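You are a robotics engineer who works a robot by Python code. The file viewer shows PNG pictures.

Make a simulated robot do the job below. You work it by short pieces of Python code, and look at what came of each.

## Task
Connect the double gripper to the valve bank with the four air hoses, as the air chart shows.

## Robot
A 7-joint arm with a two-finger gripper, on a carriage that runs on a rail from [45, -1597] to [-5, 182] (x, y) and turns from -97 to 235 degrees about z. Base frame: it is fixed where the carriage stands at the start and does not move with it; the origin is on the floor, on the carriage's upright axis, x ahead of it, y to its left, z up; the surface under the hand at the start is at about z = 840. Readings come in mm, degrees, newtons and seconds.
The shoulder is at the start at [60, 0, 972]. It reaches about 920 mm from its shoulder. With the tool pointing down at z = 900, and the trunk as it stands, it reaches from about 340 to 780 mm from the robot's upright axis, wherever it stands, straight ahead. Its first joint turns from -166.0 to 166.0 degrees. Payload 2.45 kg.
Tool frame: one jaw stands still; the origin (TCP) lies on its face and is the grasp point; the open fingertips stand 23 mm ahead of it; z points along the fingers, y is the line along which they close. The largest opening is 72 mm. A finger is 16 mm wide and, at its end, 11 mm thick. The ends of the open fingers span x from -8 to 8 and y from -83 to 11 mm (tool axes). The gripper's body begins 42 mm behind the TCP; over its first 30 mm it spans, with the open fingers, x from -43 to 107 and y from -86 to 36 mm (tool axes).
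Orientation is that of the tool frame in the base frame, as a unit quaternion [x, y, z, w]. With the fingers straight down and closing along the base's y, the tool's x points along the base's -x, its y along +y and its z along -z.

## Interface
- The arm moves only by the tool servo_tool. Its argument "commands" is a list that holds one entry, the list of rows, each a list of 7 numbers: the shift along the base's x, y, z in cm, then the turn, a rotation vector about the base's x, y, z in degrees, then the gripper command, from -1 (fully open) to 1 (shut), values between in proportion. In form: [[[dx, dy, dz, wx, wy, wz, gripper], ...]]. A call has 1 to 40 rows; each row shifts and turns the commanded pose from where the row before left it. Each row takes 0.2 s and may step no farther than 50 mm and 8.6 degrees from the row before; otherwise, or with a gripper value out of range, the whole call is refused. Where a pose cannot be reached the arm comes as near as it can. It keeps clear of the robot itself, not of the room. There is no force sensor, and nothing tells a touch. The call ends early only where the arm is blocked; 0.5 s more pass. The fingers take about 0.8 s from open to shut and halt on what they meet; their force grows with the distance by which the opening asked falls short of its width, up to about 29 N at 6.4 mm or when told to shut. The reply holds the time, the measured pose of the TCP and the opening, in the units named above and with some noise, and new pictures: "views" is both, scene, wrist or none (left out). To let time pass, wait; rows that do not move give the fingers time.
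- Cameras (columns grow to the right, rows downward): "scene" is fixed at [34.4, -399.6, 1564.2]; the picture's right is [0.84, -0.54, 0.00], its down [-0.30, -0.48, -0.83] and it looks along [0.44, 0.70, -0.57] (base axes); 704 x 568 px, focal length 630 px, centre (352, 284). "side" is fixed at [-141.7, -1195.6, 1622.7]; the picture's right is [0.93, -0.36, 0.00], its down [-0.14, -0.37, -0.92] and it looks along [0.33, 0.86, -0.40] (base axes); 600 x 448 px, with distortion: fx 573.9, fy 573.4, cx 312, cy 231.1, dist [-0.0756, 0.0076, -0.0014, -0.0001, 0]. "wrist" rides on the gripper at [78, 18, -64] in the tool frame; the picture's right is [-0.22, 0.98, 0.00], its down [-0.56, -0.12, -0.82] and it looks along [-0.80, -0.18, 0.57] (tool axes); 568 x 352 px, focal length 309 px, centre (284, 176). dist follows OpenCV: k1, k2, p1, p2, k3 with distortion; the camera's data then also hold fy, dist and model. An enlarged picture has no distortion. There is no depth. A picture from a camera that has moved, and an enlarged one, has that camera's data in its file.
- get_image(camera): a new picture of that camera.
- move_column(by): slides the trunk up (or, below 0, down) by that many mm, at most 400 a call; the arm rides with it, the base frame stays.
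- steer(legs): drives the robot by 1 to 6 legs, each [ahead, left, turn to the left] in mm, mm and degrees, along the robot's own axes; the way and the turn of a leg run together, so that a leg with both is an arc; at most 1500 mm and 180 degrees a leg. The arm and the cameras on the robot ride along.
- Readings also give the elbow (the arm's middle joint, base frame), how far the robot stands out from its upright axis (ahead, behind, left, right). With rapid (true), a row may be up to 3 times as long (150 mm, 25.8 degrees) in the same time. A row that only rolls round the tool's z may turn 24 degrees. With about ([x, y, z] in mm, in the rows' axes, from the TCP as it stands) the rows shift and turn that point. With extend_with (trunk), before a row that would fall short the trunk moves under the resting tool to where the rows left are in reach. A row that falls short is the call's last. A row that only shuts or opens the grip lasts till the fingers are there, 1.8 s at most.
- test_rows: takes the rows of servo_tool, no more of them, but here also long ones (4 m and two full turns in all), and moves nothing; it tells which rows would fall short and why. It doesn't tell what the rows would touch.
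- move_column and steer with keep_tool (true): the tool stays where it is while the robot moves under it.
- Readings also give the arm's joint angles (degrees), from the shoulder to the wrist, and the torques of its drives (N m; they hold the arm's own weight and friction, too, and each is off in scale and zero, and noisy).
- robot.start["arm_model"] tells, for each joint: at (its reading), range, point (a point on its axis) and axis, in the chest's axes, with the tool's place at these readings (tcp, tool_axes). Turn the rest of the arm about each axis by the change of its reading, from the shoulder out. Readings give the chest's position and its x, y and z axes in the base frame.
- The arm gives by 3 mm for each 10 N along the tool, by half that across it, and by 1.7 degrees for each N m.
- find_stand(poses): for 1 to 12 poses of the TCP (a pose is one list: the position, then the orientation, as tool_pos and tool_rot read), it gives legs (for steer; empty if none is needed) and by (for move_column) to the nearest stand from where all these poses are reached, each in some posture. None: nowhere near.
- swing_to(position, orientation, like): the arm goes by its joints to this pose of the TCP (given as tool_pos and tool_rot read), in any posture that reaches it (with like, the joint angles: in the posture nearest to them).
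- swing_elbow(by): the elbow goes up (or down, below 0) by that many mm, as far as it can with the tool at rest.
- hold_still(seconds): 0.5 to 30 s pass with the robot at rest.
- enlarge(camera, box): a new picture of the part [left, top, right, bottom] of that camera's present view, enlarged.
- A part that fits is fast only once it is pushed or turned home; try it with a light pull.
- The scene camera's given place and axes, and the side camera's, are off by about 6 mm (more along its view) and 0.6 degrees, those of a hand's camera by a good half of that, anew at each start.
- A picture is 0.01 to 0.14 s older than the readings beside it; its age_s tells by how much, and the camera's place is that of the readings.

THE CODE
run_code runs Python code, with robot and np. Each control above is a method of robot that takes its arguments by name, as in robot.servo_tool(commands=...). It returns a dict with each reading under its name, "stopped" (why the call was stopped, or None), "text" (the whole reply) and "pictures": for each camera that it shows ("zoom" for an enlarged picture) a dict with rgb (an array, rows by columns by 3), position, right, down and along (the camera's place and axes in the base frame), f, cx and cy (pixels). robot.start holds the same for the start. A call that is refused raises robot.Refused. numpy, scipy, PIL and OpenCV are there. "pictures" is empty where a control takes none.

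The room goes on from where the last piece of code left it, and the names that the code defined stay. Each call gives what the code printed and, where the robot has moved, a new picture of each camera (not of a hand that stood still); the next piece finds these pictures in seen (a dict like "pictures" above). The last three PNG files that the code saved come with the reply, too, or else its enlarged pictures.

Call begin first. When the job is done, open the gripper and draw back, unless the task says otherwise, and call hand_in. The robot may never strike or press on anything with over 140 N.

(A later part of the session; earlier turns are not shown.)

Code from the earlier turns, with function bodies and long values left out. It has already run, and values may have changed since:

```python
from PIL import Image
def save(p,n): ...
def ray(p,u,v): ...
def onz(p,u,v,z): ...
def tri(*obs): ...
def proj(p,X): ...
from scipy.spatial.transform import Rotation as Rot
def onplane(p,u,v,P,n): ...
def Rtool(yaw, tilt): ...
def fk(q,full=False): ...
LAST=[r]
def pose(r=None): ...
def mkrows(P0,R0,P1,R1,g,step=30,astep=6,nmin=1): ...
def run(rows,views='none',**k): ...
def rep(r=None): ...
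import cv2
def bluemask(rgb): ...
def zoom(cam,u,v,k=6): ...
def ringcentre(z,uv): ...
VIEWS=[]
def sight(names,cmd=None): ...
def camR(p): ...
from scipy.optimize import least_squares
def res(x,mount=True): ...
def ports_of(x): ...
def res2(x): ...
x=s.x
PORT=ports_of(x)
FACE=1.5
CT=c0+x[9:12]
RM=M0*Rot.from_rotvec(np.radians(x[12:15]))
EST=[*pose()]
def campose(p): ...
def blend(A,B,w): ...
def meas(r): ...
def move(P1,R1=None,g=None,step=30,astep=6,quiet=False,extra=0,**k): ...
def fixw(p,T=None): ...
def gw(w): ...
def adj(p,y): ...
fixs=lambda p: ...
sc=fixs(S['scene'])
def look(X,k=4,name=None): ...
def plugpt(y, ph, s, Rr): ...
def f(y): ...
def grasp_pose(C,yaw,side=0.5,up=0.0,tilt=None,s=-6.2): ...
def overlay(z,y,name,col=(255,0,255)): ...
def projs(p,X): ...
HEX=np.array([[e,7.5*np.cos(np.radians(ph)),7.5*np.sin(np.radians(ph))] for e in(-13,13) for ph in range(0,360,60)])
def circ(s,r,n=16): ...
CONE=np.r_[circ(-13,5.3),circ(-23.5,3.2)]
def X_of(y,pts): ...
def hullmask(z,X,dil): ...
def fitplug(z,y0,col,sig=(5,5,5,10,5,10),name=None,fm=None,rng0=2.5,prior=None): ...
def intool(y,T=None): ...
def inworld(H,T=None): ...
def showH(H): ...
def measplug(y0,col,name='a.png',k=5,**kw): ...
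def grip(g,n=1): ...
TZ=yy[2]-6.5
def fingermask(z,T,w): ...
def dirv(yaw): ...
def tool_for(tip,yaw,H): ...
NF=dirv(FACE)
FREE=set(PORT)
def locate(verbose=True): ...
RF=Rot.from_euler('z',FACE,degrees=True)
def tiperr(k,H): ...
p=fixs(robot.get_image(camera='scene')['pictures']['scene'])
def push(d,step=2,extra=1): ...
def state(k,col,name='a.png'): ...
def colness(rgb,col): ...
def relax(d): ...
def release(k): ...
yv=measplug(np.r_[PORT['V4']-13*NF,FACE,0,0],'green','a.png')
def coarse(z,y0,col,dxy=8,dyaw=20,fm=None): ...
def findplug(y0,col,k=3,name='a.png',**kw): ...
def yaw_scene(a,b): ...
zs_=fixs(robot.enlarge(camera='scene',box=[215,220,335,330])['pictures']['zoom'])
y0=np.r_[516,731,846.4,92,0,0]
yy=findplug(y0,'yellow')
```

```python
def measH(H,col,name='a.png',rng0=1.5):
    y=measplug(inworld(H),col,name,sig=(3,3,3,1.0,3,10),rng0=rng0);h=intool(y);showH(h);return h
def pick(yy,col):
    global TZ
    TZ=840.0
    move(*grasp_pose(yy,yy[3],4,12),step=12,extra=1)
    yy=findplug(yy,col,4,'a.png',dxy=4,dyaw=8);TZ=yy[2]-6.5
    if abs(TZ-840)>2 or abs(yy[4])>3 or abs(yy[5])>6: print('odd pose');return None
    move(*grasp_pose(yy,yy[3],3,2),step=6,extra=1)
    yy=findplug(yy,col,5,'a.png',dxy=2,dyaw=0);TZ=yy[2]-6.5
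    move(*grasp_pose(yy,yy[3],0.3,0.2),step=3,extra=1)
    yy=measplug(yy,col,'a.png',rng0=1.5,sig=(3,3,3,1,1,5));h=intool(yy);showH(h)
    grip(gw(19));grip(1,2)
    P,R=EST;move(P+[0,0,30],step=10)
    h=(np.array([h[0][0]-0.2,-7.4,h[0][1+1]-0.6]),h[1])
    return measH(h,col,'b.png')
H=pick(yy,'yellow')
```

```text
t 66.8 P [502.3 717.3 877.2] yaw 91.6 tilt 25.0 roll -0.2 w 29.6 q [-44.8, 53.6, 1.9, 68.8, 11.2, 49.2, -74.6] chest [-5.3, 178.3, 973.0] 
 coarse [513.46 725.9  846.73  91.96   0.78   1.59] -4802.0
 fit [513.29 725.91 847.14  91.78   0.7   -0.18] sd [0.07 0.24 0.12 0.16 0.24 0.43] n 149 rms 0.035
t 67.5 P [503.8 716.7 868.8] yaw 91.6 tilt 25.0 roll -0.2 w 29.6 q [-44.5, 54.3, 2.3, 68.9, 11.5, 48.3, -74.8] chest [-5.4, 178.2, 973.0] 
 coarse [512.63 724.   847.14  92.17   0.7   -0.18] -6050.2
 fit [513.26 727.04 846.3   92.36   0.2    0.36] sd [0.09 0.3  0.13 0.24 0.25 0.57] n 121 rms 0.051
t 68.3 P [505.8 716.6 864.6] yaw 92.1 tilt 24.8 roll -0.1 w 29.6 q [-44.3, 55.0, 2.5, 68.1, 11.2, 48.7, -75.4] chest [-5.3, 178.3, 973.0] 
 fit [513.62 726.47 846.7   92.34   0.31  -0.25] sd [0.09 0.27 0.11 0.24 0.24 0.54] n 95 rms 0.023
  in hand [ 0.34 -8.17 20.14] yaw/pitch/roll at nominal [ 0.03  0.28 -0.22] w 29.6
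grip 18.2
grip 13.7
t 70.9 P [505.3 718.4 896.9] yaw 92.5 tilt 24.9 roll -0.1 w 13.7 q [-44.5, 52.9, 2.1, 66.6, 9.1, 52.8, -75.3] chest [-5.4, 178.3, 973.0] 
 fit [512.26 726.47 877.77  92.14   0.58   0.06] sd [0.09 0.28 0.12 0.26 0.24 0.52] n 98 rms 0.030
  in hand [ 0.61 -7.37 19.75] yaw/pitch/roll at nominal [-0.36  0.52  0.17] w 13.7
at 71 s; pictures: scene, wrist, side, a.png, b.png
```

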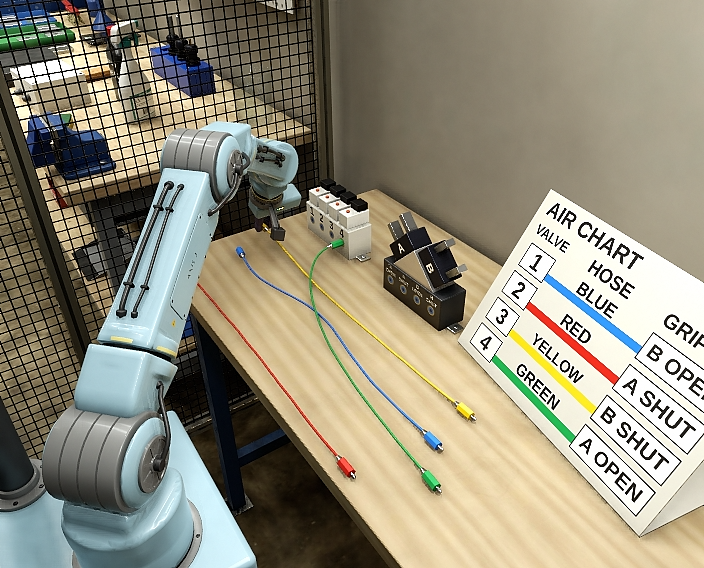

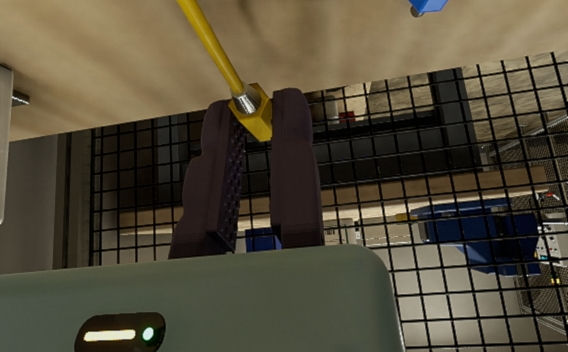

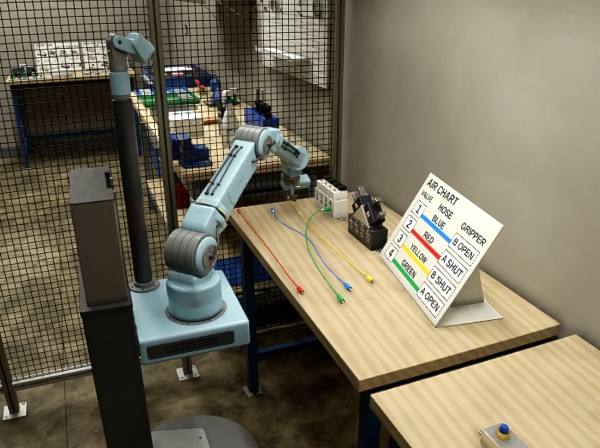

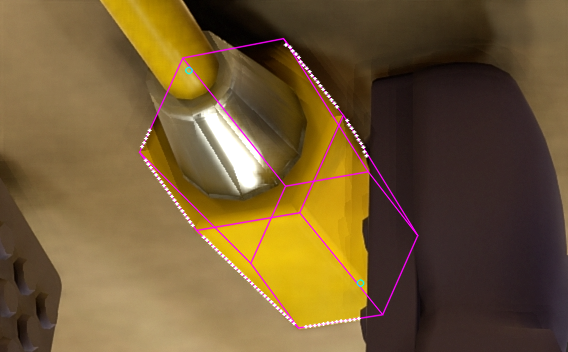

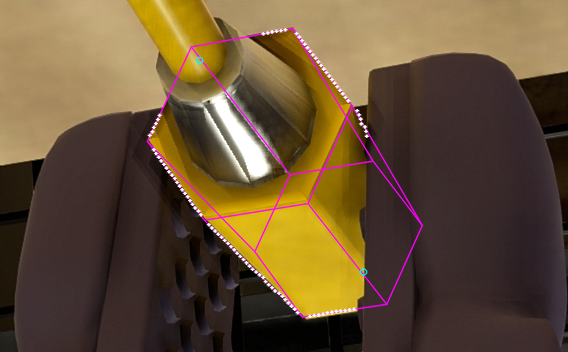

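```python
move(*tool_for([530,715,880],45,H),step=15,astep=5)
move(*tool_for([545,670,880],FACE,H),step=15,astep=5)
move(*tool_for([555,620,878],FACE,H),step=15,astep=5)
def lineup(k,col):
    global H
    move(*tool_for(PORT[k]-25*NF,FACE,H),step=15,extra=1);locate()
    H=measH(H,col,'a.png');tiperr(k,H)
    move(*tool_for(PORT[k]-10*NF,FACE,H),step=8,extra=1);locate();tiperr(k,H)
    move(*tool_for(PORT[k]-3*NF,FACE,H),step=4,extra=1);locate();e=tiperr(k,H)
    save(zoom('scene',*proj(p,PORT[k])),'b.png');return e
e=lineup('V3','yellow')
```

```text
t 73.3 P [503.6 697.4 897.7] yaw 45.2 tilt 25.4 roll 0.2 w 13.7 q [-61.9, 48.9, -22.0, 78.8, 18.7, 36.3, -24.8] chest [-5.3, 178.3, 973.0] 
t 75.3 P [515.3 675.  898.5] yaw 1.8 tilt 25.8 roll 0.3 w 13.7 q [-76.9, 58.5, -49.7, 74.7, 18.6, 50.5, 16.3] chest [-5.4, 178.4, 973.0] 
t 76.6 P [524.2 625.1 895.3] yaw 1.6 tilt 25.8 roll 0.2 w 13.7 q [-75.2, 54.2, -47.9, 83.7, 20.6, 43.3, 12.9] chest [-5.4, 178.4, 973.0] 
t 77.5 P [565.8 625.1 891.3] yaw 2.3 tilt 25.7 roll 0.2 w 13.7 q [-69.6, 57.6, -47.1, 75.8, 20.6, 47.2, 9.8] chest [-5.7, 178.3, 972.8] 
  locate ['V1', 'V2'] [ 0.62  0.22 -0.36  0.01  0.   -0.02] chi 1.1
 fit [574.86 618.73 873.5    2.38   0.09   0.07] sd [0.33 0.1  0.14 0.28 0.29 0.56] n 90 rms 0.048
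  in hand [ 0.53 -7.32 20.  ] yaw/pitch/roll at nominal [ 0.3   0.63 -0.04] w 13.7
  tip-port (ahead,left,up) [-24.35   0.54  -1.05] yaw 0.88 pitch 0.09
t 78.3 P [581.2 626.1 893.2] yaw 1.4 tilt 25.5 roll -0.2 w 13.7 q [-67.8, 59.0, -47.4, 71.9, 19.4, 50.0, 10.1] chest [-5.6, 178.2, 972.8] 
  locate ['V1', 'V2'] [ 0.23  0.33  0.69 -0.03 -0.01  0.01] chi 1.4
  tip-port (ahead,left,up) [-9.61  0.29  0.89] yaw 0.05 pitch 0.02
t 79.1 P [587.3 625.4 891.6] yaw 1.4 tilt 25.5 roll -0.1 w 13.7 q [-66.8, 59.5, -47.2, 70.7, 19.3, 50.5, 9.8] chest [-5.6, 178.2, 972.8] 
  locate ['V1', 'V2'] [-0.13 -0.47  0.15 -0.04 -0.    0.01] chi 0.8
  tip-port (ahead,left,up) [-3.38 -0.65  0.  ] yaw 0.05 pitch 0.04
at 79 s; pictures: scene, wrist, side, a.png, b.png
```

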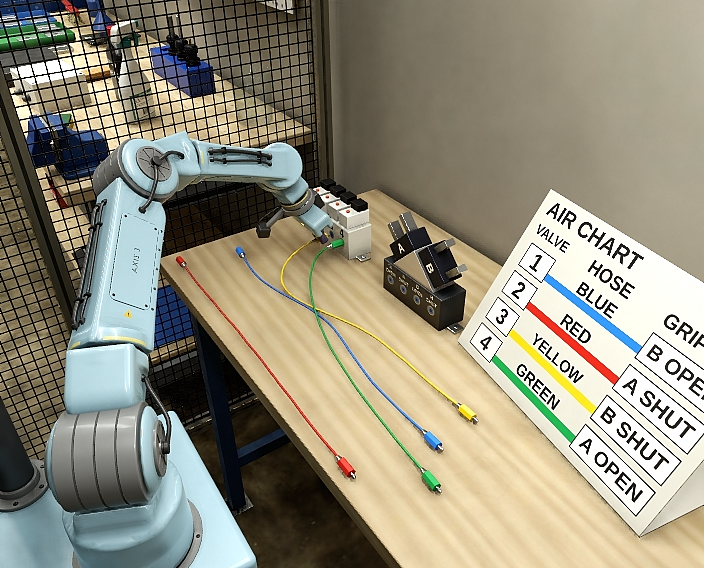

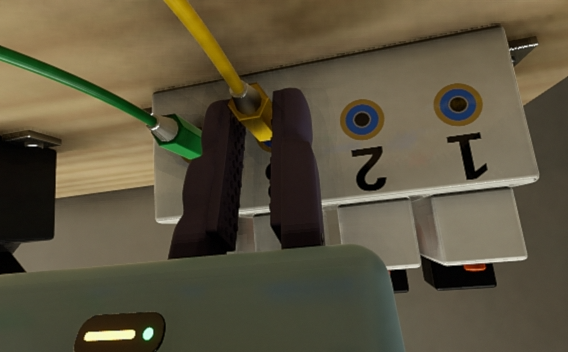

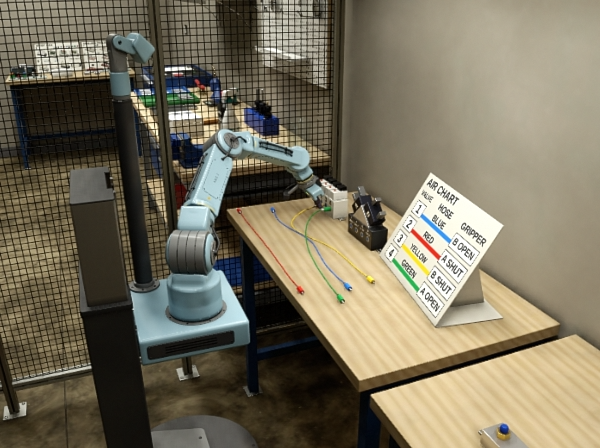

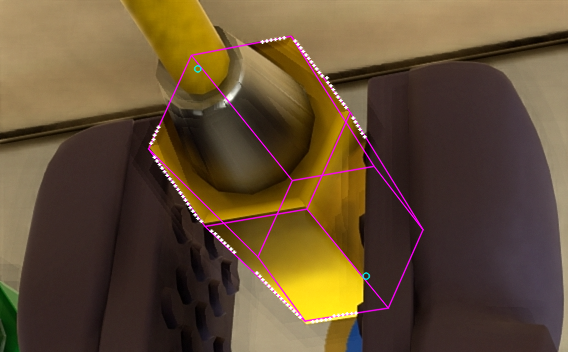

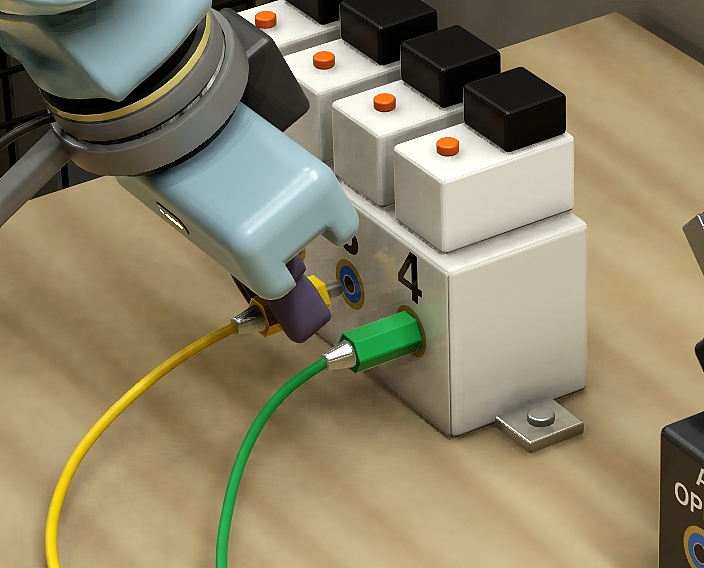

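```python
def insert(k,col,e):
    cmd=e[0]
    push([6,-0.3-e[1],-0.1-e[2]]);cmd+=6;locate(False);e=tiperr(k,H)
    if e[0]<0.8: print('NOT ENTERED');return False
    for d in (5,4,3):
        push([d,0,0]);cmd+=d;locate(False);e=tiperr(k,H)
        if cmd-e[0]>7: print('lag',cmd-e[0]);break
    while cmd-e[0]<5.8 and cmd<20:
        push([1.5,0,0]);cmd+=1.5;locate(False);e=tiperr(k,H)
    measH(H,col,'a.png');home=e[0]
    if home<10.3: print('NOT HOME',cmd,home);return False
    d=cmd-home+0.4+2.7
    relax(-d);locate(False);e=tiperr(k,H)
    relax(2.7);locate(False);e2=tiperr(k,H)
    save(zoom('scene',*proj(p,PORT[k])),'b.png')
    print('home %.2f under pull %.2f'%(home,e[0]));return home-e[0]<1.3
ok=insert('V3','yellow',e);print(ok)
```

```text
push [ 6.    0.35 -0.1 ] torq [0.09, -20.91, -7.34, -5.47, -0.2, -1.01, -0.03] w 13.7
  tip-port (ahead,left,up) [ 1.46 -0.13 -0.48] yaw 0.08 pitch 0.05
push [5. 0. 0.] torq [0.99, -22.03, -8.95, -6.18, -0.31, -2.02, -0.07] w 13.7
  tip-port (ahead,left,up) [ 4.77 -0.06 -0.54] yaw 0.12 pitch 0.05
push [4. 0. 0.] torq [2.72, -21.79, -9.91, -6.96, -0.51, -3.33, -0.11] w 13.7
  tip-port (ahead,left,up) [ 6.95  0.1  -0.59] yaw 0.14 pitch 0.06
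push [3. 0. 0.] torq [2.68, -22.35, -10.57, -6.52, -0.52, -3.38, -0.1] w 13.7
  tip-port (ahead,left,up) [10.55  0.04 -0.46] yaw 0.12 pitch 0.06
push [1.5 0.  0. ] torq [3.19, -21.67, -10.64, -6.58, -0.6, -3.8, -0.1] w 13.7
  tip-port (ahead,left,up) [10.78  0.1  -0.54] yaw 0.14 pitch 0.07
push [1.5 0.  0. ] torq [4.08, -21.53, -10.78, -7.36, -0.55, -4.48, -0.17] w 13.7
  tip-port (ahead,left,up) [10.99  0.14 -0.63] yaw 0.16 pitch 0.07
 fit [609.81 619.57 874.28   1.1   -0.85   0.11] sd [0.3  0.1  0.13 0.28 0.28 0.55] n 87 rms 0.048
  in hand [ 0.7  -7.28 19.51] yaw/pitch/roll at nominal [-0.26 -0.29  0.04] w 13.7
push [-9.73  0.    0.  ] torq [-1.11, -20.97, -7.21, -4.57, -0.25, -0.31, -0.01] w 13.7
  tip-port (ahead,left,up) [10.18 -0.01 -0.39] yaw 0.18 pitch 0.07
push [2.7 0.  0. ] torq [0.62, -21.7, -8.43, -5.08, -0.35, -1.19, -0.04] w 13.7
  tip-port (ahead,left,up) [10.19 -0.02 -0.42] yaw 0.17 pitch 0.07
home 10.99 under pull 10.18
True
at 86 s; pictures: scene, wrist, side, a.png, b.png
```

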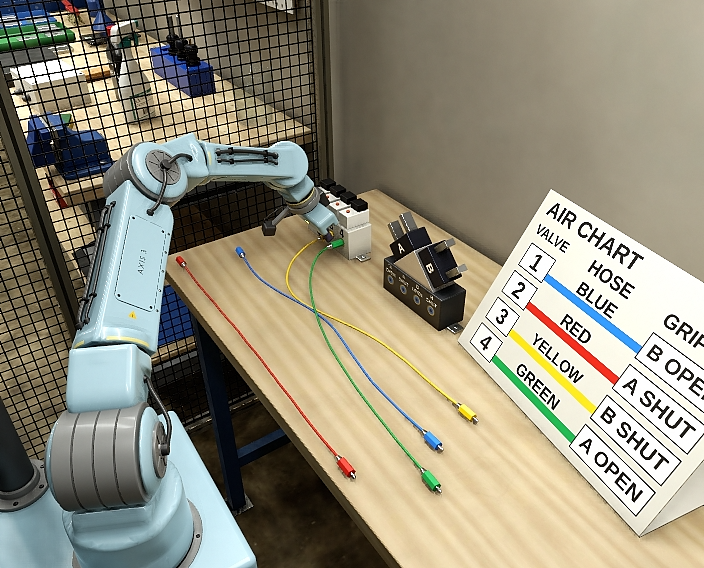

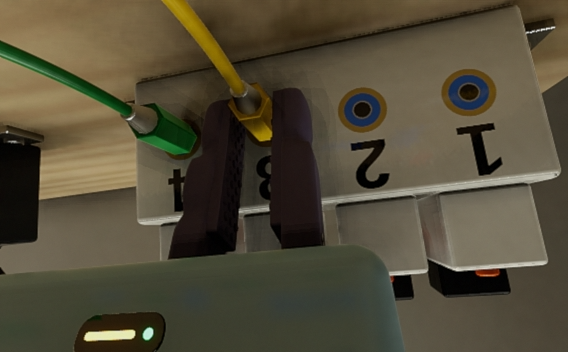

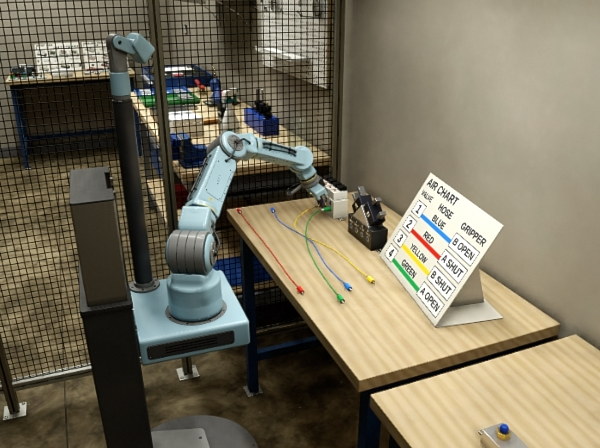

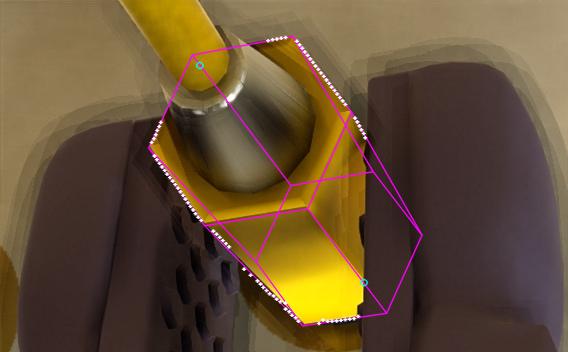

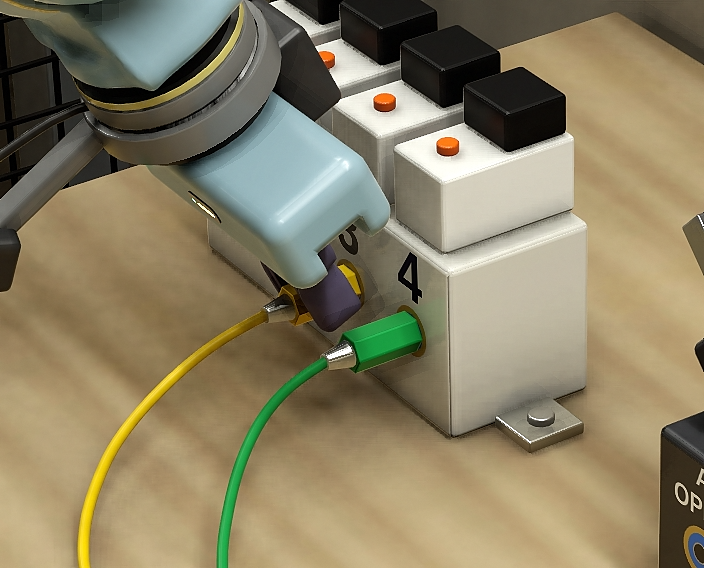

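```python
def t6(): return LAST[0]['joint torques'][5]
def pulltest(k,base=-0.5,sgn=1):
    for i in range(8):
        if sgn*(t6()-base)>1.0: break
        relax(-1.5)
    locate(False);e=tiperr(k,H);relax(2.6);return e[0]
d=pulltest('V3')
if d>9.6:
    release('V3');locate()
    yv=measplug(np.r_[PORT['V3']-12*NF,FACE,0,0],'yellow','a.png');print(RF.inv().apply(X_of(yv,[23,0,0])-PORT['V3']))
    save(zoom('scene',*proj(p,PORT['V3'])),'b.png')
```

```text
push [-1.5  0.   0. ] torq [0.79, -20.91, -7.59, -4.43, -0.35, -0.59, -0.05] w 13.7
push [-1.5  0.   0. ] torq [-0.16, -21.06, -7.61, -4.26, -0.27, -0.14, 0.01] w 13.7
push [-1.5  0.   0. ] torq [-1.53, -21.34, -6.14, -3.19, -0.14, 1.1, 0.02] w 13.7
  tip-port (ahead,left,up) [ 9.48 -0.1  -0.32] yaw 0.19 pitch 0.08
push [2.6 0.  0. ] torq [-0.54, -21.42, -6.63, -4.31, -0.22, -0.04, -0.02] w 13.7
at 88 s; pictures: scene, wrist, side, 359_zoom.png, 360_zoom.png
```

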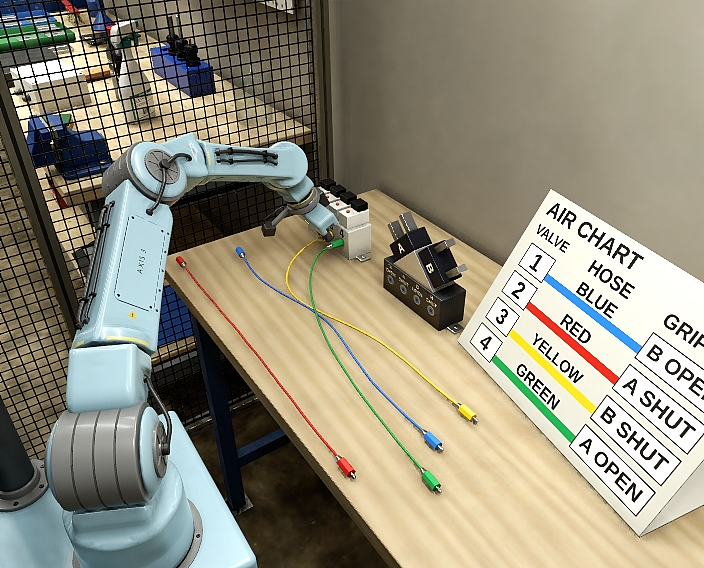

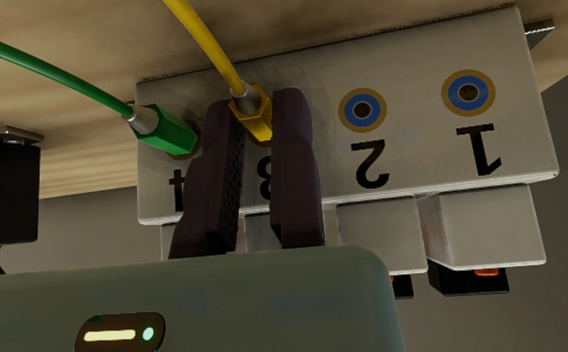

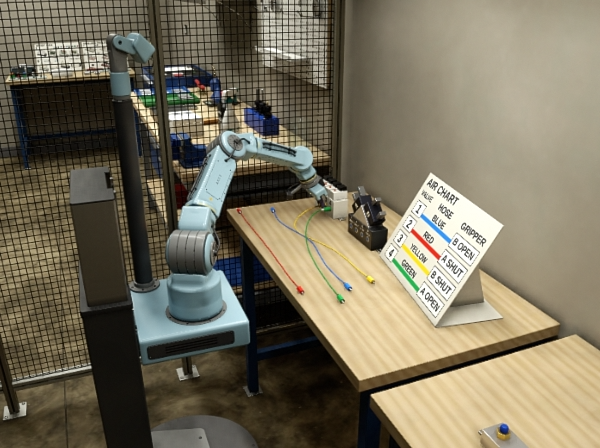

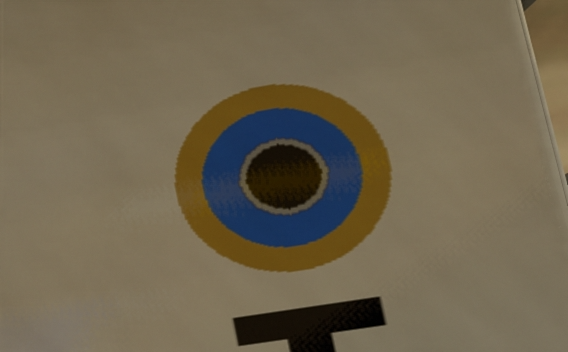

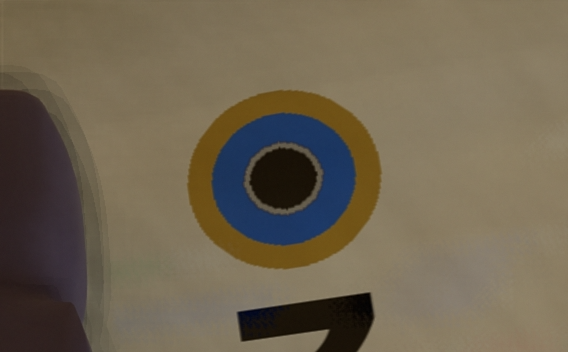

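```python
locate(False);tiperr('V3',H);h=measH(H,'yellow')
for d in(2,3,3,2): relax(d);locate(False);tiperr('V3',H)
relax(-5);relax(-3.5);locate(False);tiperr('V3',H)
```

```text
tip-port (ahead,left,up) [ 9.57 -0.08 -0.36] yaw 0.19 pitch 0.08
 fit [608.62 619.67 874.42   2.87  -0.97   0.19] sd [0.32 0.12 0.14 0.36 0.28 0.57] n 90 rms 0.052
  in hand [ 0.56 -6.92 19.73] yaw/pitch/roll at nominal [ 1.49 -0.42  0.1 ] w 13.7
push [2. 0. 0.] torq [0.92, -21.03, -7.45, -4.51, -0.33, -0.87, -0.08] w 13.7
  tip-port (ahead,left,up) [ 9.74 -0.05 -0.42] yaw 0.18 pitch 0.08
push [3. 0. 0.] torq [3.07, -21.92, -9.89, -6.31, -0.58, -2.8, -0.14] w 13.7
  tip-port (ahead,left,up) [10.46  0.02 -0.45] yaw 0.17 pitch 0.07
push [3. 0. 0.] torq [4.16, -21.6, -11.32, -6.22, -0.66, -4.03, -0.13] w 13.7
  tip-port (ahead,left,up) [10.65  0.06 -0.49] yaw 0.16 pitch 0.07
push [2. 0. 0.] torq [5.11, -22.41, -12.55, -7.14, -0.71, -4.9, -0.11] w 13.7
  tip-port (ahead,left,up) [10.8   0.09 -0.54] yaw 0.16 pitch 0.07
push [-5.  0.  0.] torq [2.8, -20.71, -9.69, -5.54, -0.52, -2.21, -0.04] w 13.7
push [-3.5  0.   0. ] torq [1.35, -21.19, -8.51, -5.1, -0.43, -1.3, -0.02] w 13.7
  tip-port (ahead,left,up) [10.3   0.01 -0.4 ] yaw 0.17 pitch 0.07
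at 92 s; pictures: scene, wrist, side, a.png
```

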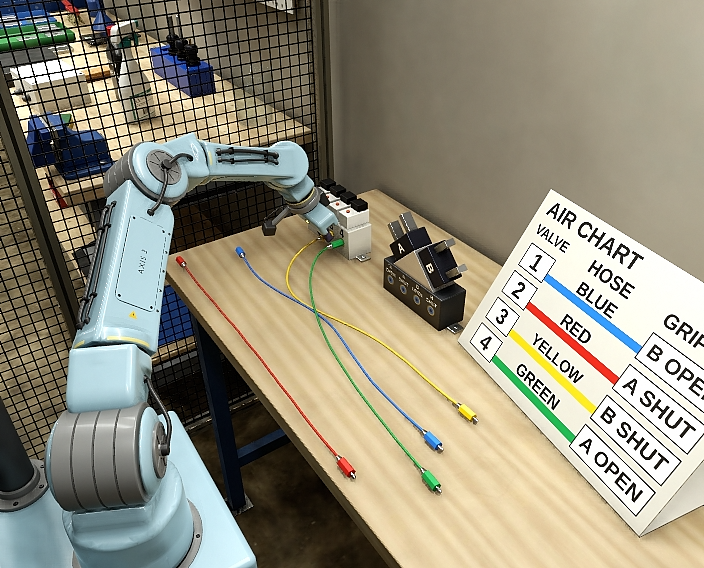

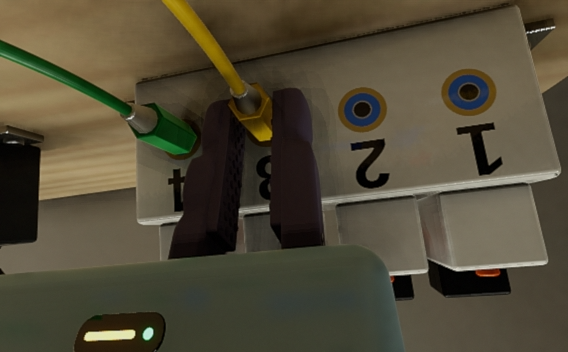

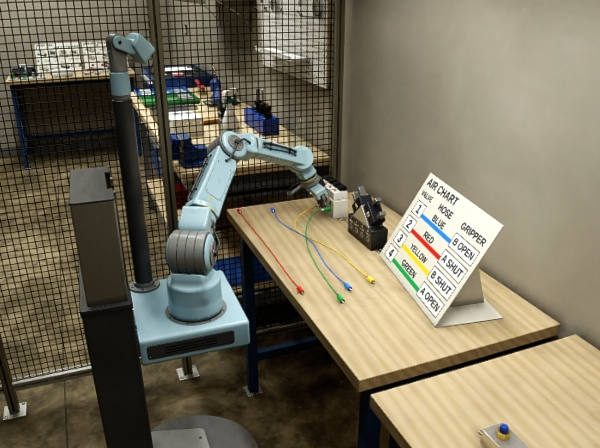

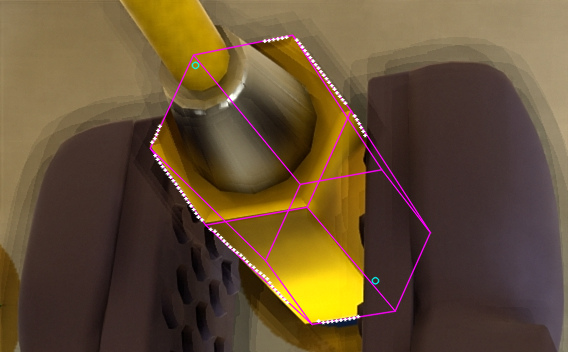

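```python
relax(-1.3);release('V3');locate()
def seated(k,col,name='a.png'):
    yv=measplug(np.r_[PORT[k]-12*NF,FACE,0,0],col,name);print(k,'seated tip',RF.inv().apply(X_of(yv,[23,0,0])-PORT[k]))
seated('V3','yellow')
save(zoom('scene',*proj(p,PORT['V3'])),'b.png')
move([500,660,940],Rtool(45,25),g=gw(30))
y0=np.r_[444.5,705,846.4,80,0,0];TZ=840
move(*grasp_pose(y0,y0[3],8,30))
yy=findplug(y0,'blue',name='c.png')
```

```text
push [-1.3  0.   0. ] torq [0.59, -21.57, -7.82, -4.4, -0.39, -0.63, 0.03] w 13.7
grip 20.2
push [0.  2.8 0. ] torq [-0.15, -19.77, -6.49, -4.49, -0.14, -0.42, -0.02] w 20.2
t 95.4 P [585.1 627.6 914.3] yaw 1.3 tilt 25.4 roll 0.2 w 20.2 q [-67.0, 57.8, -47.4, 69.6, 16.9, 53.1, 10.2] chest [-5.9, 179.3, 971.7] 
t 96.5 P [559.6 627.5 939.8] yaw 1.2 tilt 25.4 roll 0.1 w 20.2 q [-71.3, 54.9, -50.5, 73.6, 17.3, 54.1, 9.5] chest [-5.4, 179.4, 973.1] 
  locate ['V1', 'V2'] [ 0.1   0.29  0.38  0.02 -0.01 -0.  ] chi 0.5
 fit [613.6  618.36 871.88   4.09  -2.09   2.8 ] sd [1.07 0.19 0.67 0.27 0.77 0.81] n 142 rms 0.082
V3 seated tip [14.33 -0.16 -1.8 ]
t 98.5 P [500.5 660.1 939.3] yaw 44.9 tilt 25.1 roll -0.3 w 29.8 q [-62.5, 42.4, -24.7, 84.7, 18.8, 38.2, -28.6] chest [-5.5, 179.4, 973.1] 
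t 100.1 P [427.1 696.9 893.8] yaw 80.1 tilt 24.9 roll -0.1 w 29.8 q [-52.6, 42.6, -2.4, 89.0, 19.5, 33.6, -59.9] chest [-5.4, 179.3, 972.6] 
 coarse [446.15 705.84 846.4   83.18   0.     0.  ] -3177.6
 fit [445.71 705.57 847.1   82.57   0.51  -0.46] sd [0.11 0.21 0.15 0.17 0.27 0.48] n 169 rms 0.035
at 100 s; pictures: scene, wrist, side, a.png, b.png, c.png
```

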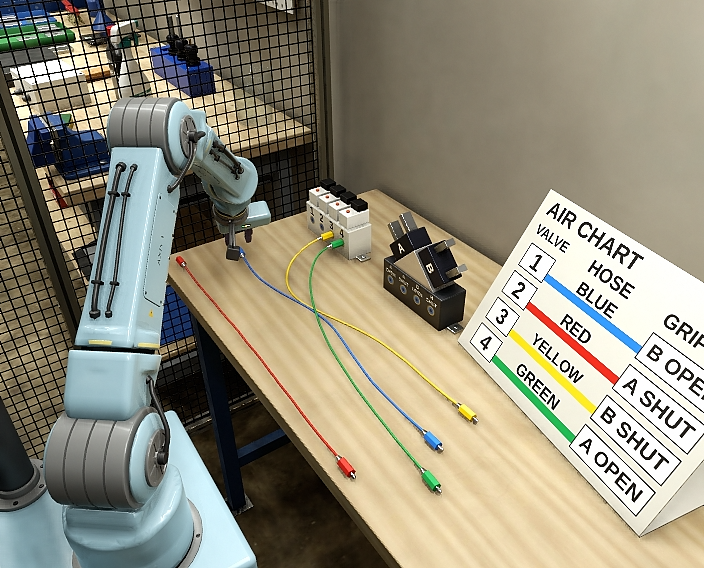

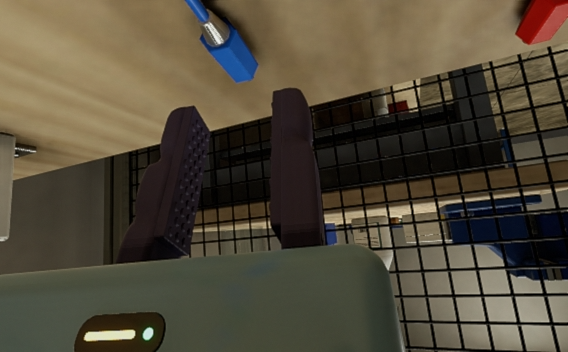

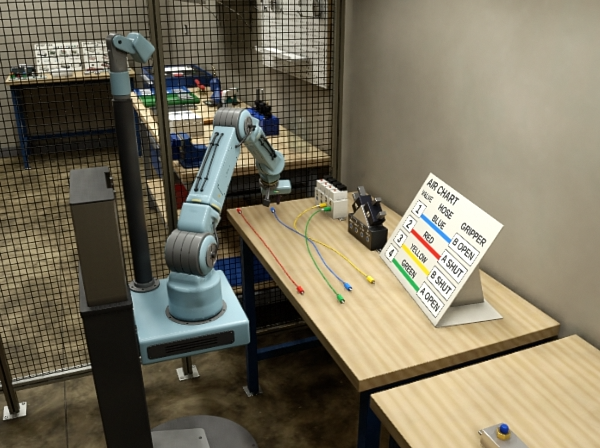

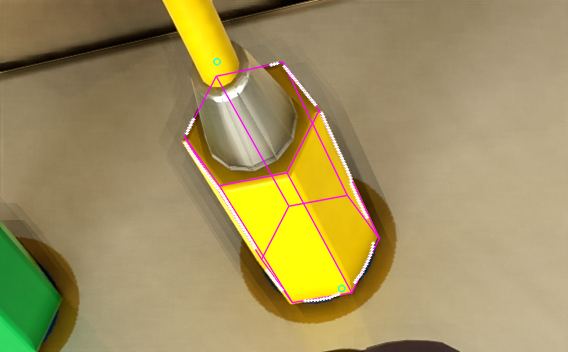

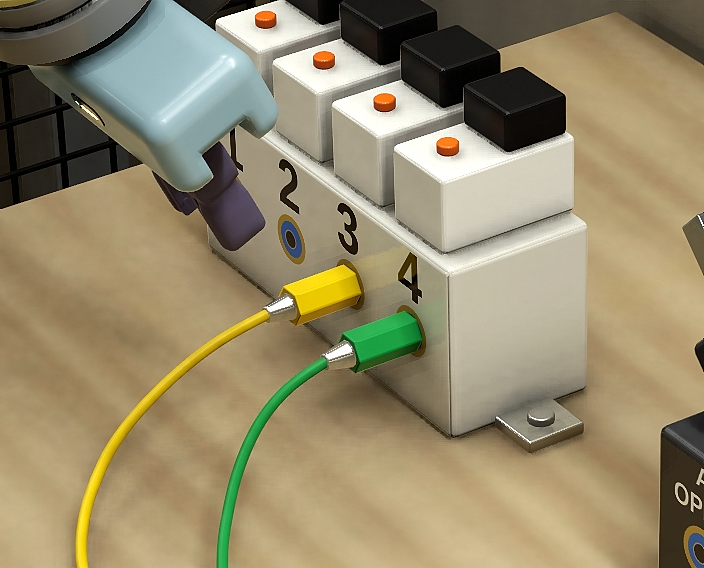

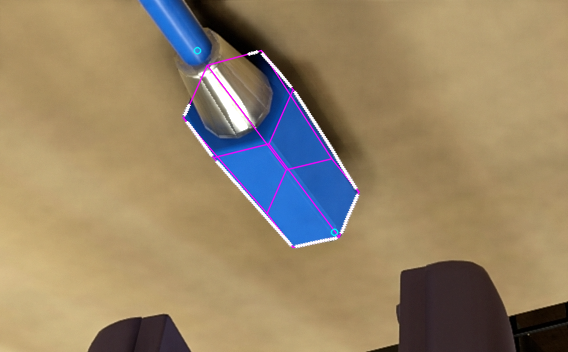

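```python
LF=np.array([-NF[1],NF[0],0]);UP=np.array([0,0,1.])
def ortho(z,C,hw,hh,res=0.1):
    a=np.arange(-hw,hw+1e-6,res);b=np.arange(-hh,hh+1e-6,res);A,B=np.meshgrid(a,b)
    X=C-A[...,None]*LF-B[...,None]*UP;uv=projs(z,X.reshape(-1,3)).reshape(*A.shape,2)-0.5
    return cv2.remap(z['rgb'],uv[...,0].astype(np.float32),uv[...,1].astype(np.float32),cv2.INTER_CUBIC)
VC=[]
for i,V in enumerate(VIEWS):
    P,R=pose(V['r']);VC.append(fixw(V['p'],(P+x[16+6*i:19+6*i],Rot.from_rotvec(np.radians(x[19+6*i:22+6*i]))*R)))
CV_=(PORT['V1']+PORT['V4'])/2+8*UP;CG_=(PORT['AO']+PORT['BS'])/2+8*UP
Image.fromarray(np.vstack([np.hstack([ortho(VC[i],CG_,85,30,0.25),ortho(VC[j],CV_,85,30,0.25)]) for i,j in zip((0,1,2,3,5),(7,8,9,10,12))])).save('a.png')
```

```text
at 100 s; pictures: a.png
```

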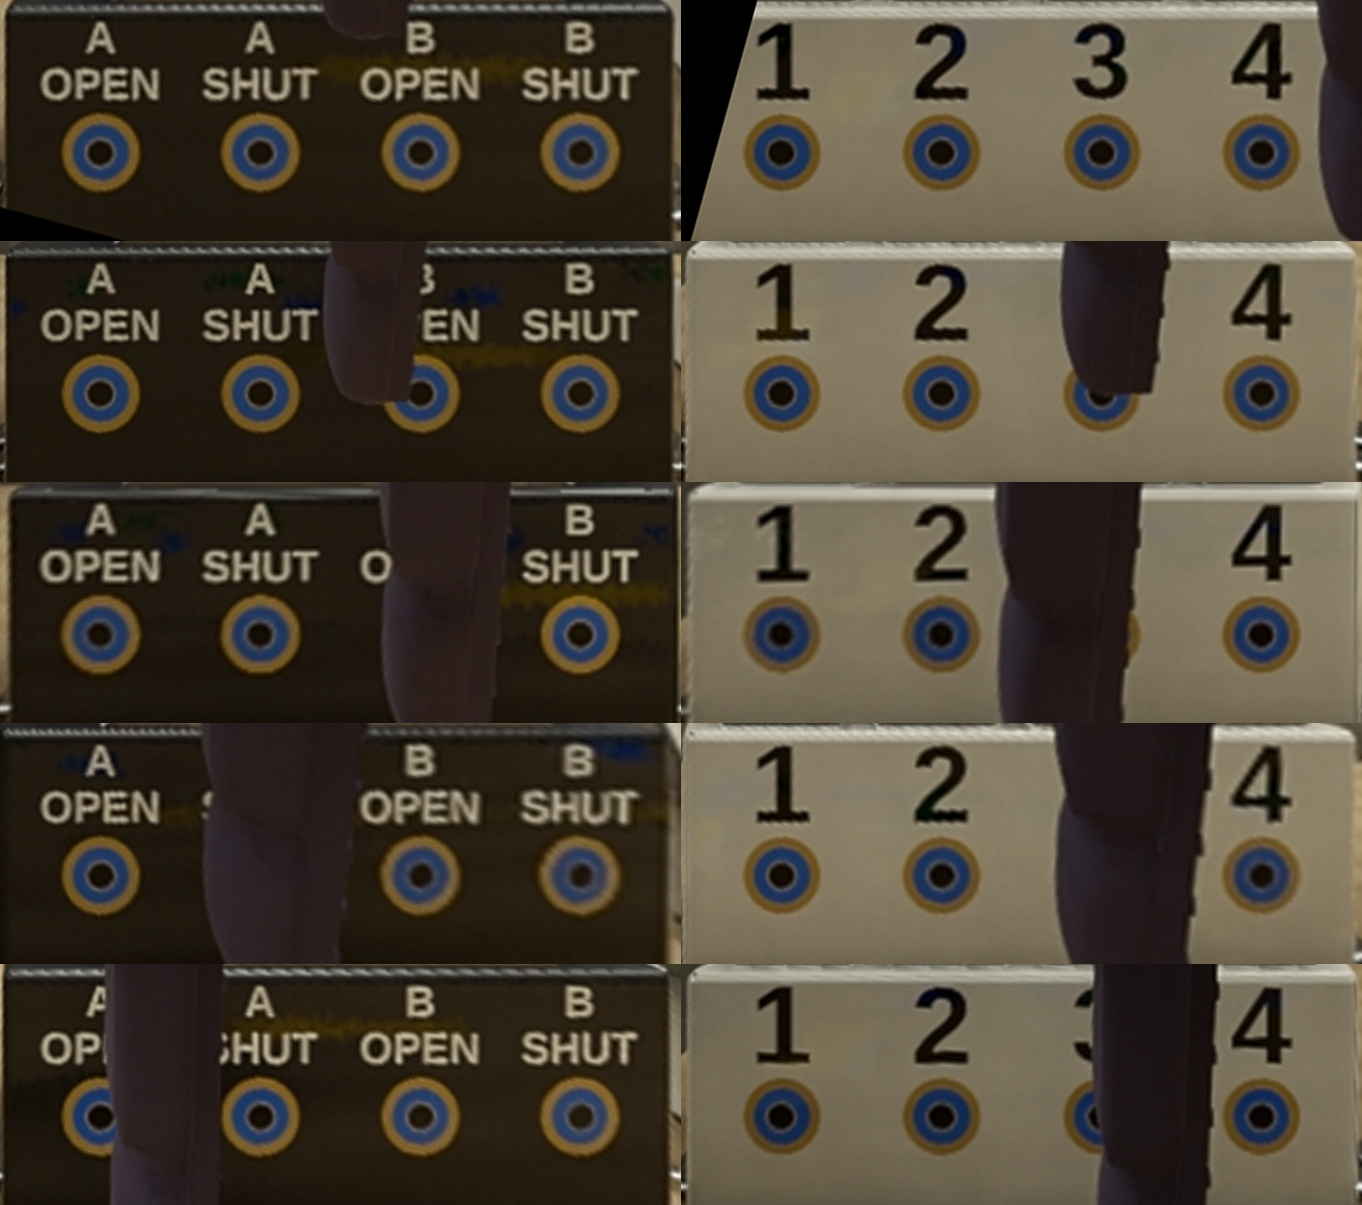

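```python
def gray(a): return a.astype(np.float32).mean(2)
LM={}
for k,vs in dict(V1=(7,8,12),V2=(7,8,12),V3=(7,),V4=(7,8,9),AO=(0,1,2,3),AS=(0,1,2),BO=(5,),BS=(0,1,2,5)).items():
    C=PORT[k]+22.2*UP;hw,hh=(9,10.4) if k[0]=='V' else (14,10.4)
    LM[k]=(C,hw,hh,np.mean([gray(ortho(VC[i],C,hw,hh)) for i in vs],0).astype(np.float32))
def lmsight(p,k):
    C,hw,hh,T=LM[k]
    if (C-p['position'])@p['along']<30: return
    u,v=proj(p,C)
    if not(15<u<553 and 15<v<230) or 165<u<325 and v>85: return
    z=fixw(zoom('wrist',u,v,3));I=cv2.GaussianBlur(gray(ortho(z,C,hw+4,hh+4)),(0,0),2)
    m=cv2.matchTemplate(I,T,cv2.TM_CCOEFF_NORMED);j,i=np.unravel_index(m.argmax(),m.shape)
    if m.max()<0.88 or min(i,j)<1 or max(i,j)>79: return
    sp=lambda a,b,c:0.5*(a-c)/(a-2*b+c)
    di=(i+sp(*m[j,i-1:i+2])-40)*0.1;dj=(j+sp(*m[j-1:j+2,i])-40)*0.1
    d=camR(z).T@(C-di*LF-dj*UP-z['position']);return ('L'+k,C,d[0]/d[2],d[1]/d[2],0.1)
def locate(verbose=True):
    p=fixw(robot.get_image(camera='wrist')['pictures']['wrist']);O=[]
    for k in sorted(FREE):
        if (PORT[k]-p['position'])@p['along']<30: continue
        u,v=proj(p,PORT[k])
        if not(8<u<560 and 8<v<240) or 262<u<325 and v>85: continue
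        z=fixw(zoom('wrist',u,v,4));b=ringcentre(z,proj(z,PORT[k]))
        if b and b[0]<z['f']*6/np.linalg.norm(PORT[k]-p['position']) and 0.27<b[2]<0.38:
            O.append((k,PORT[k],(b[1][0]-z['cx'])/z['f'],(b[1][1]-z['cy'])/z['f'],0.06))
    O+=[o for o in (lmsight(p,k) for k in LM) if o]
    P0,R0=EST
    def f(x):
        P=P0+x[:3];R=Rot.from_rotvec(np.radians(x[3:]))*R0;c=P+R.apply(CT);Rc=(R*RM).as_matrix();o=[]
        for k,X,u,v,sg in O:
            d=Rc.T@(X-c);o+=[(d[0]-u*d[2])/sg,(d[1]-v*d[2])/sg]
        return np.r_[o,x[:3]/1.0,x[3:]/0.1]
    s=least_squares(f,np.zeros(6));EST[:]=P0+s.x[:3],Rot.from_rotvec(np.radians(s.x[3:]))*R0
    if verbose or len(O)<2: print('  locate',[o[0] for o in O],s.x,'chi',round(2*s.cost,1))
    return len(O)
H=pick(yy,'blue')
P1,R1=tool_for([560,700,878],FACE,H);P2,R2=tool_for(PORT['V1']+20*NF,FACE,H)
print(robot.test_rows(commands=[mkrows(*EST,P1,R1,1,30,8)+mkrows(P1,R1,P2,R2,1,10)])['text'])
```

```text
t 100.9 P [433.8 698.5 877.1] yaw 82.5 tilt 24.9 roll -0.2 w 29.8 q [-50.4, 44.6, -0.2, 88.3, 19.5, 33.0, -62.9] chest [-5.6, 179.3, 972.7] 
 coarse [444.62 703.07 847.1   83.28   0.51  -0.46] -4731.9
 fit [445.36 705.63 846.28  83.02   0.24  -0.16] sd [0.09 0.21 0.12 0.15 0.23 0.43] n 154 rms 0.028
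t 101.6 P [432.4 698.3 868.4] yaw 82.8 tilt 24.8 roll -0.3 w 29.8 q [-49.7, 45.6, 0.7, 88.4, 19.8, 31.9, -63.7] chest [-5.4, 179.4, 972.6] 
 coarse [444.7  705.19 846.28  83.46   0.24  -0.16] -6444.0
 fit [444.81 706.04 846.25  83.16   0.06   0.3 ] sd [0.11 0.23 0.11 0.21 0.23 0.49] n 120 rms 0.031
t 102.4 P [435.7 697.6 864.8] yaw 83.3 tilt 25.0 roll 0.3 w 29.8 q [-48.8, 46.1, 1.6, 87.9, 19.8, 32.3, -64.7] chest [-5.5, 179.5, 972.6] 
 fit [445.49 705.94 846.59  83.57   0.17  -0.3 ] sd [0.12 0.25 0.11 0.23 0.22 0.5 ] n 104 rms 0.025
  in hand [-0.01 -8.7  20.34] yaw/pitch/roll at nominal [ 0.37  0.17 -0.4 ] w 29.8
grip 18.3
grip 13.7
t 105.0 P [436.8 696.8 895.9] yaw 83.4 tilt 24.9 roll 0.4 w 13.7 q [-49.5, 43.5, 0.3, 87.0, 17.6, 36.3, -63.7] chest [-5.4, 179.4, 972.6] 
 fit [444.65 706.23 877.81  82.63   0.25   0.22] sd [0.16 0.34 0.16 0.28 0.28 0.58] n 83 rms 0.035
  in hand [-0.18 -7.51 19.91] yaw/pitch/roll at nominal [-0.64  0.22 -0.02] w 13.7
every row is in reach
at 105 s; pictures: scene, wrist, side, a.png, b.png
```

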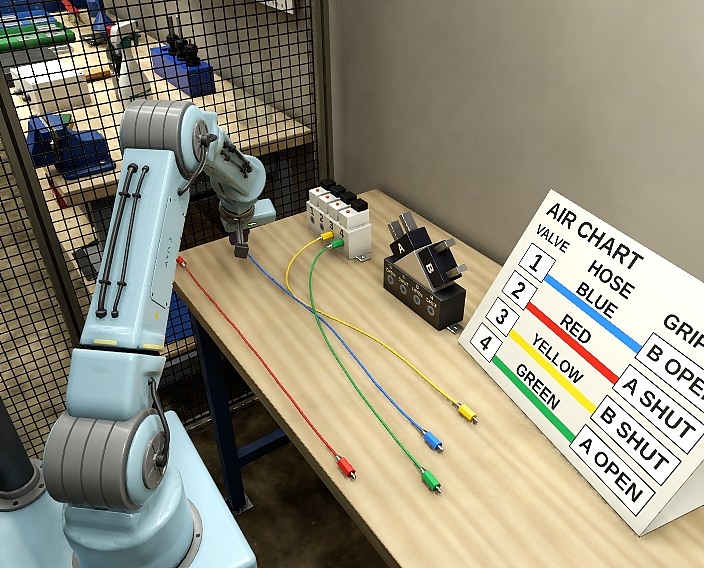

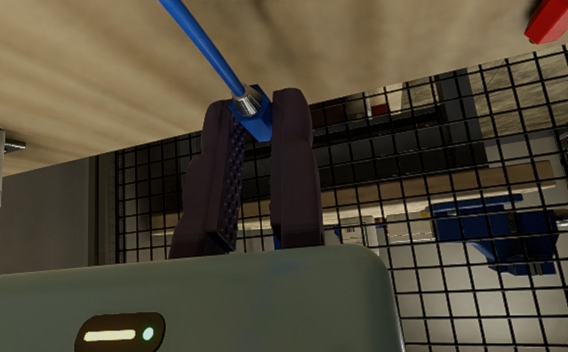

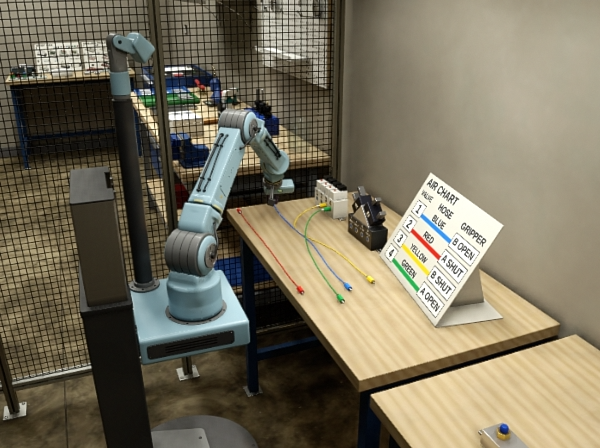

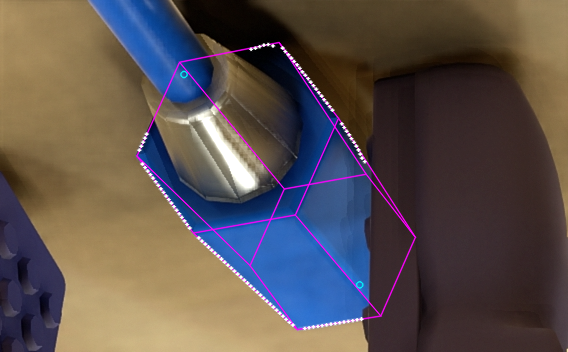

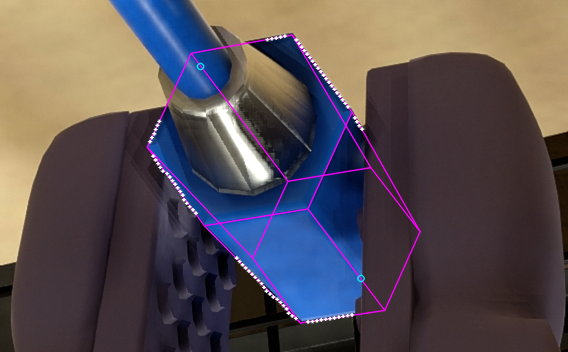

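```python
move(*tool_for([500,715,880],45,H),step=15,astep=5)
move(*tool_for([555,699,878],FACE,H),step=15,astep=5)
e=lineup('V1','blue')
```

```text
t 106.9 P [471.6 696.5 896.9] yaw 45.5 tilt 25.5 roll 0.1 w 13.7 q [-66.7, 46.7, -25.0, 84.4, 22.8, 33.7, -25.7] chest [-5.2, 178.6, 972.2] 
t 109.2 P [523.1 704.7 895.8] yaw 2.1 tilt 25.3 roll -0.1 w 13.7 q [-75.3, 62.7, -50.9, 64.8, 17.0, 57.9, 17.0] chest [-5.3, 178.6, 972.2] 
t 110.3 P [562.2 706.7 891.7] yaw 2.2 tilt 25.3 roll -0.0 w 13.7 q [-69.1, 66.2, -49.7, 55.3, 15.6, 62.1, 15.8] chest [-5.1, 178.7, 972.2] 
  locate ['LV3', 'LV4'] [ 0.39 -0.53  0.24  0.   -0.    0.02] chi 0.8
 fit [572.3  698.85 874.07   2.35   0.4   -0.26] sd [0.33 0.1  0.14 0.27 0.28 0.57] n 94 rms 0.045
  in hand [-0.19 -7.41 20.09] yaw/pitch/roll at nominal [ 0.14  0.66 -0.24] w 13.7
  tip-port (ahead,left,up) [-24.82   0.71  -0.61] yaw 0.85 pitch 0.40
t 111.1 P [578.3 707.2 892.4] yaw 1.3 tilt 25.3 roll -0.1 w 13.7 q [-66.7, 67.8, -49.9, 50.6, 14.6, 64.9, 16.2] chest [-5.2, 178.7, 972.2] 
  locate ['LV3', 'LV4'] [ 0.15 -0.3  -0.41  0.02  0.    0.01] chi 0.5
  tip-port (ahead,left,up) [-9.72 -0.14 -0.56] yaw 0.00 pitch 0.09
t 112.0 P [584.4 707.9 891. ] yaw 1.3 tilt 25.3 roll -0.1 w 13.7 q [-65.7, 68.4, -49.8, 48.5, 14.2, 66.1, 16.0] chest [-5.2, 178.7, 972.2] 
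  locate ['LV3', 'LV4'] [-0.17 -0.42  0.53 -0.01 -0.   -0.  ] chi 0.5
  tip-port (ahead,left,up) [-3.37 -0.22  0.35] yaw 0.01 pitch 0.07
at 112 s; pictures: scene, wrist, side, a.png, b.png
```

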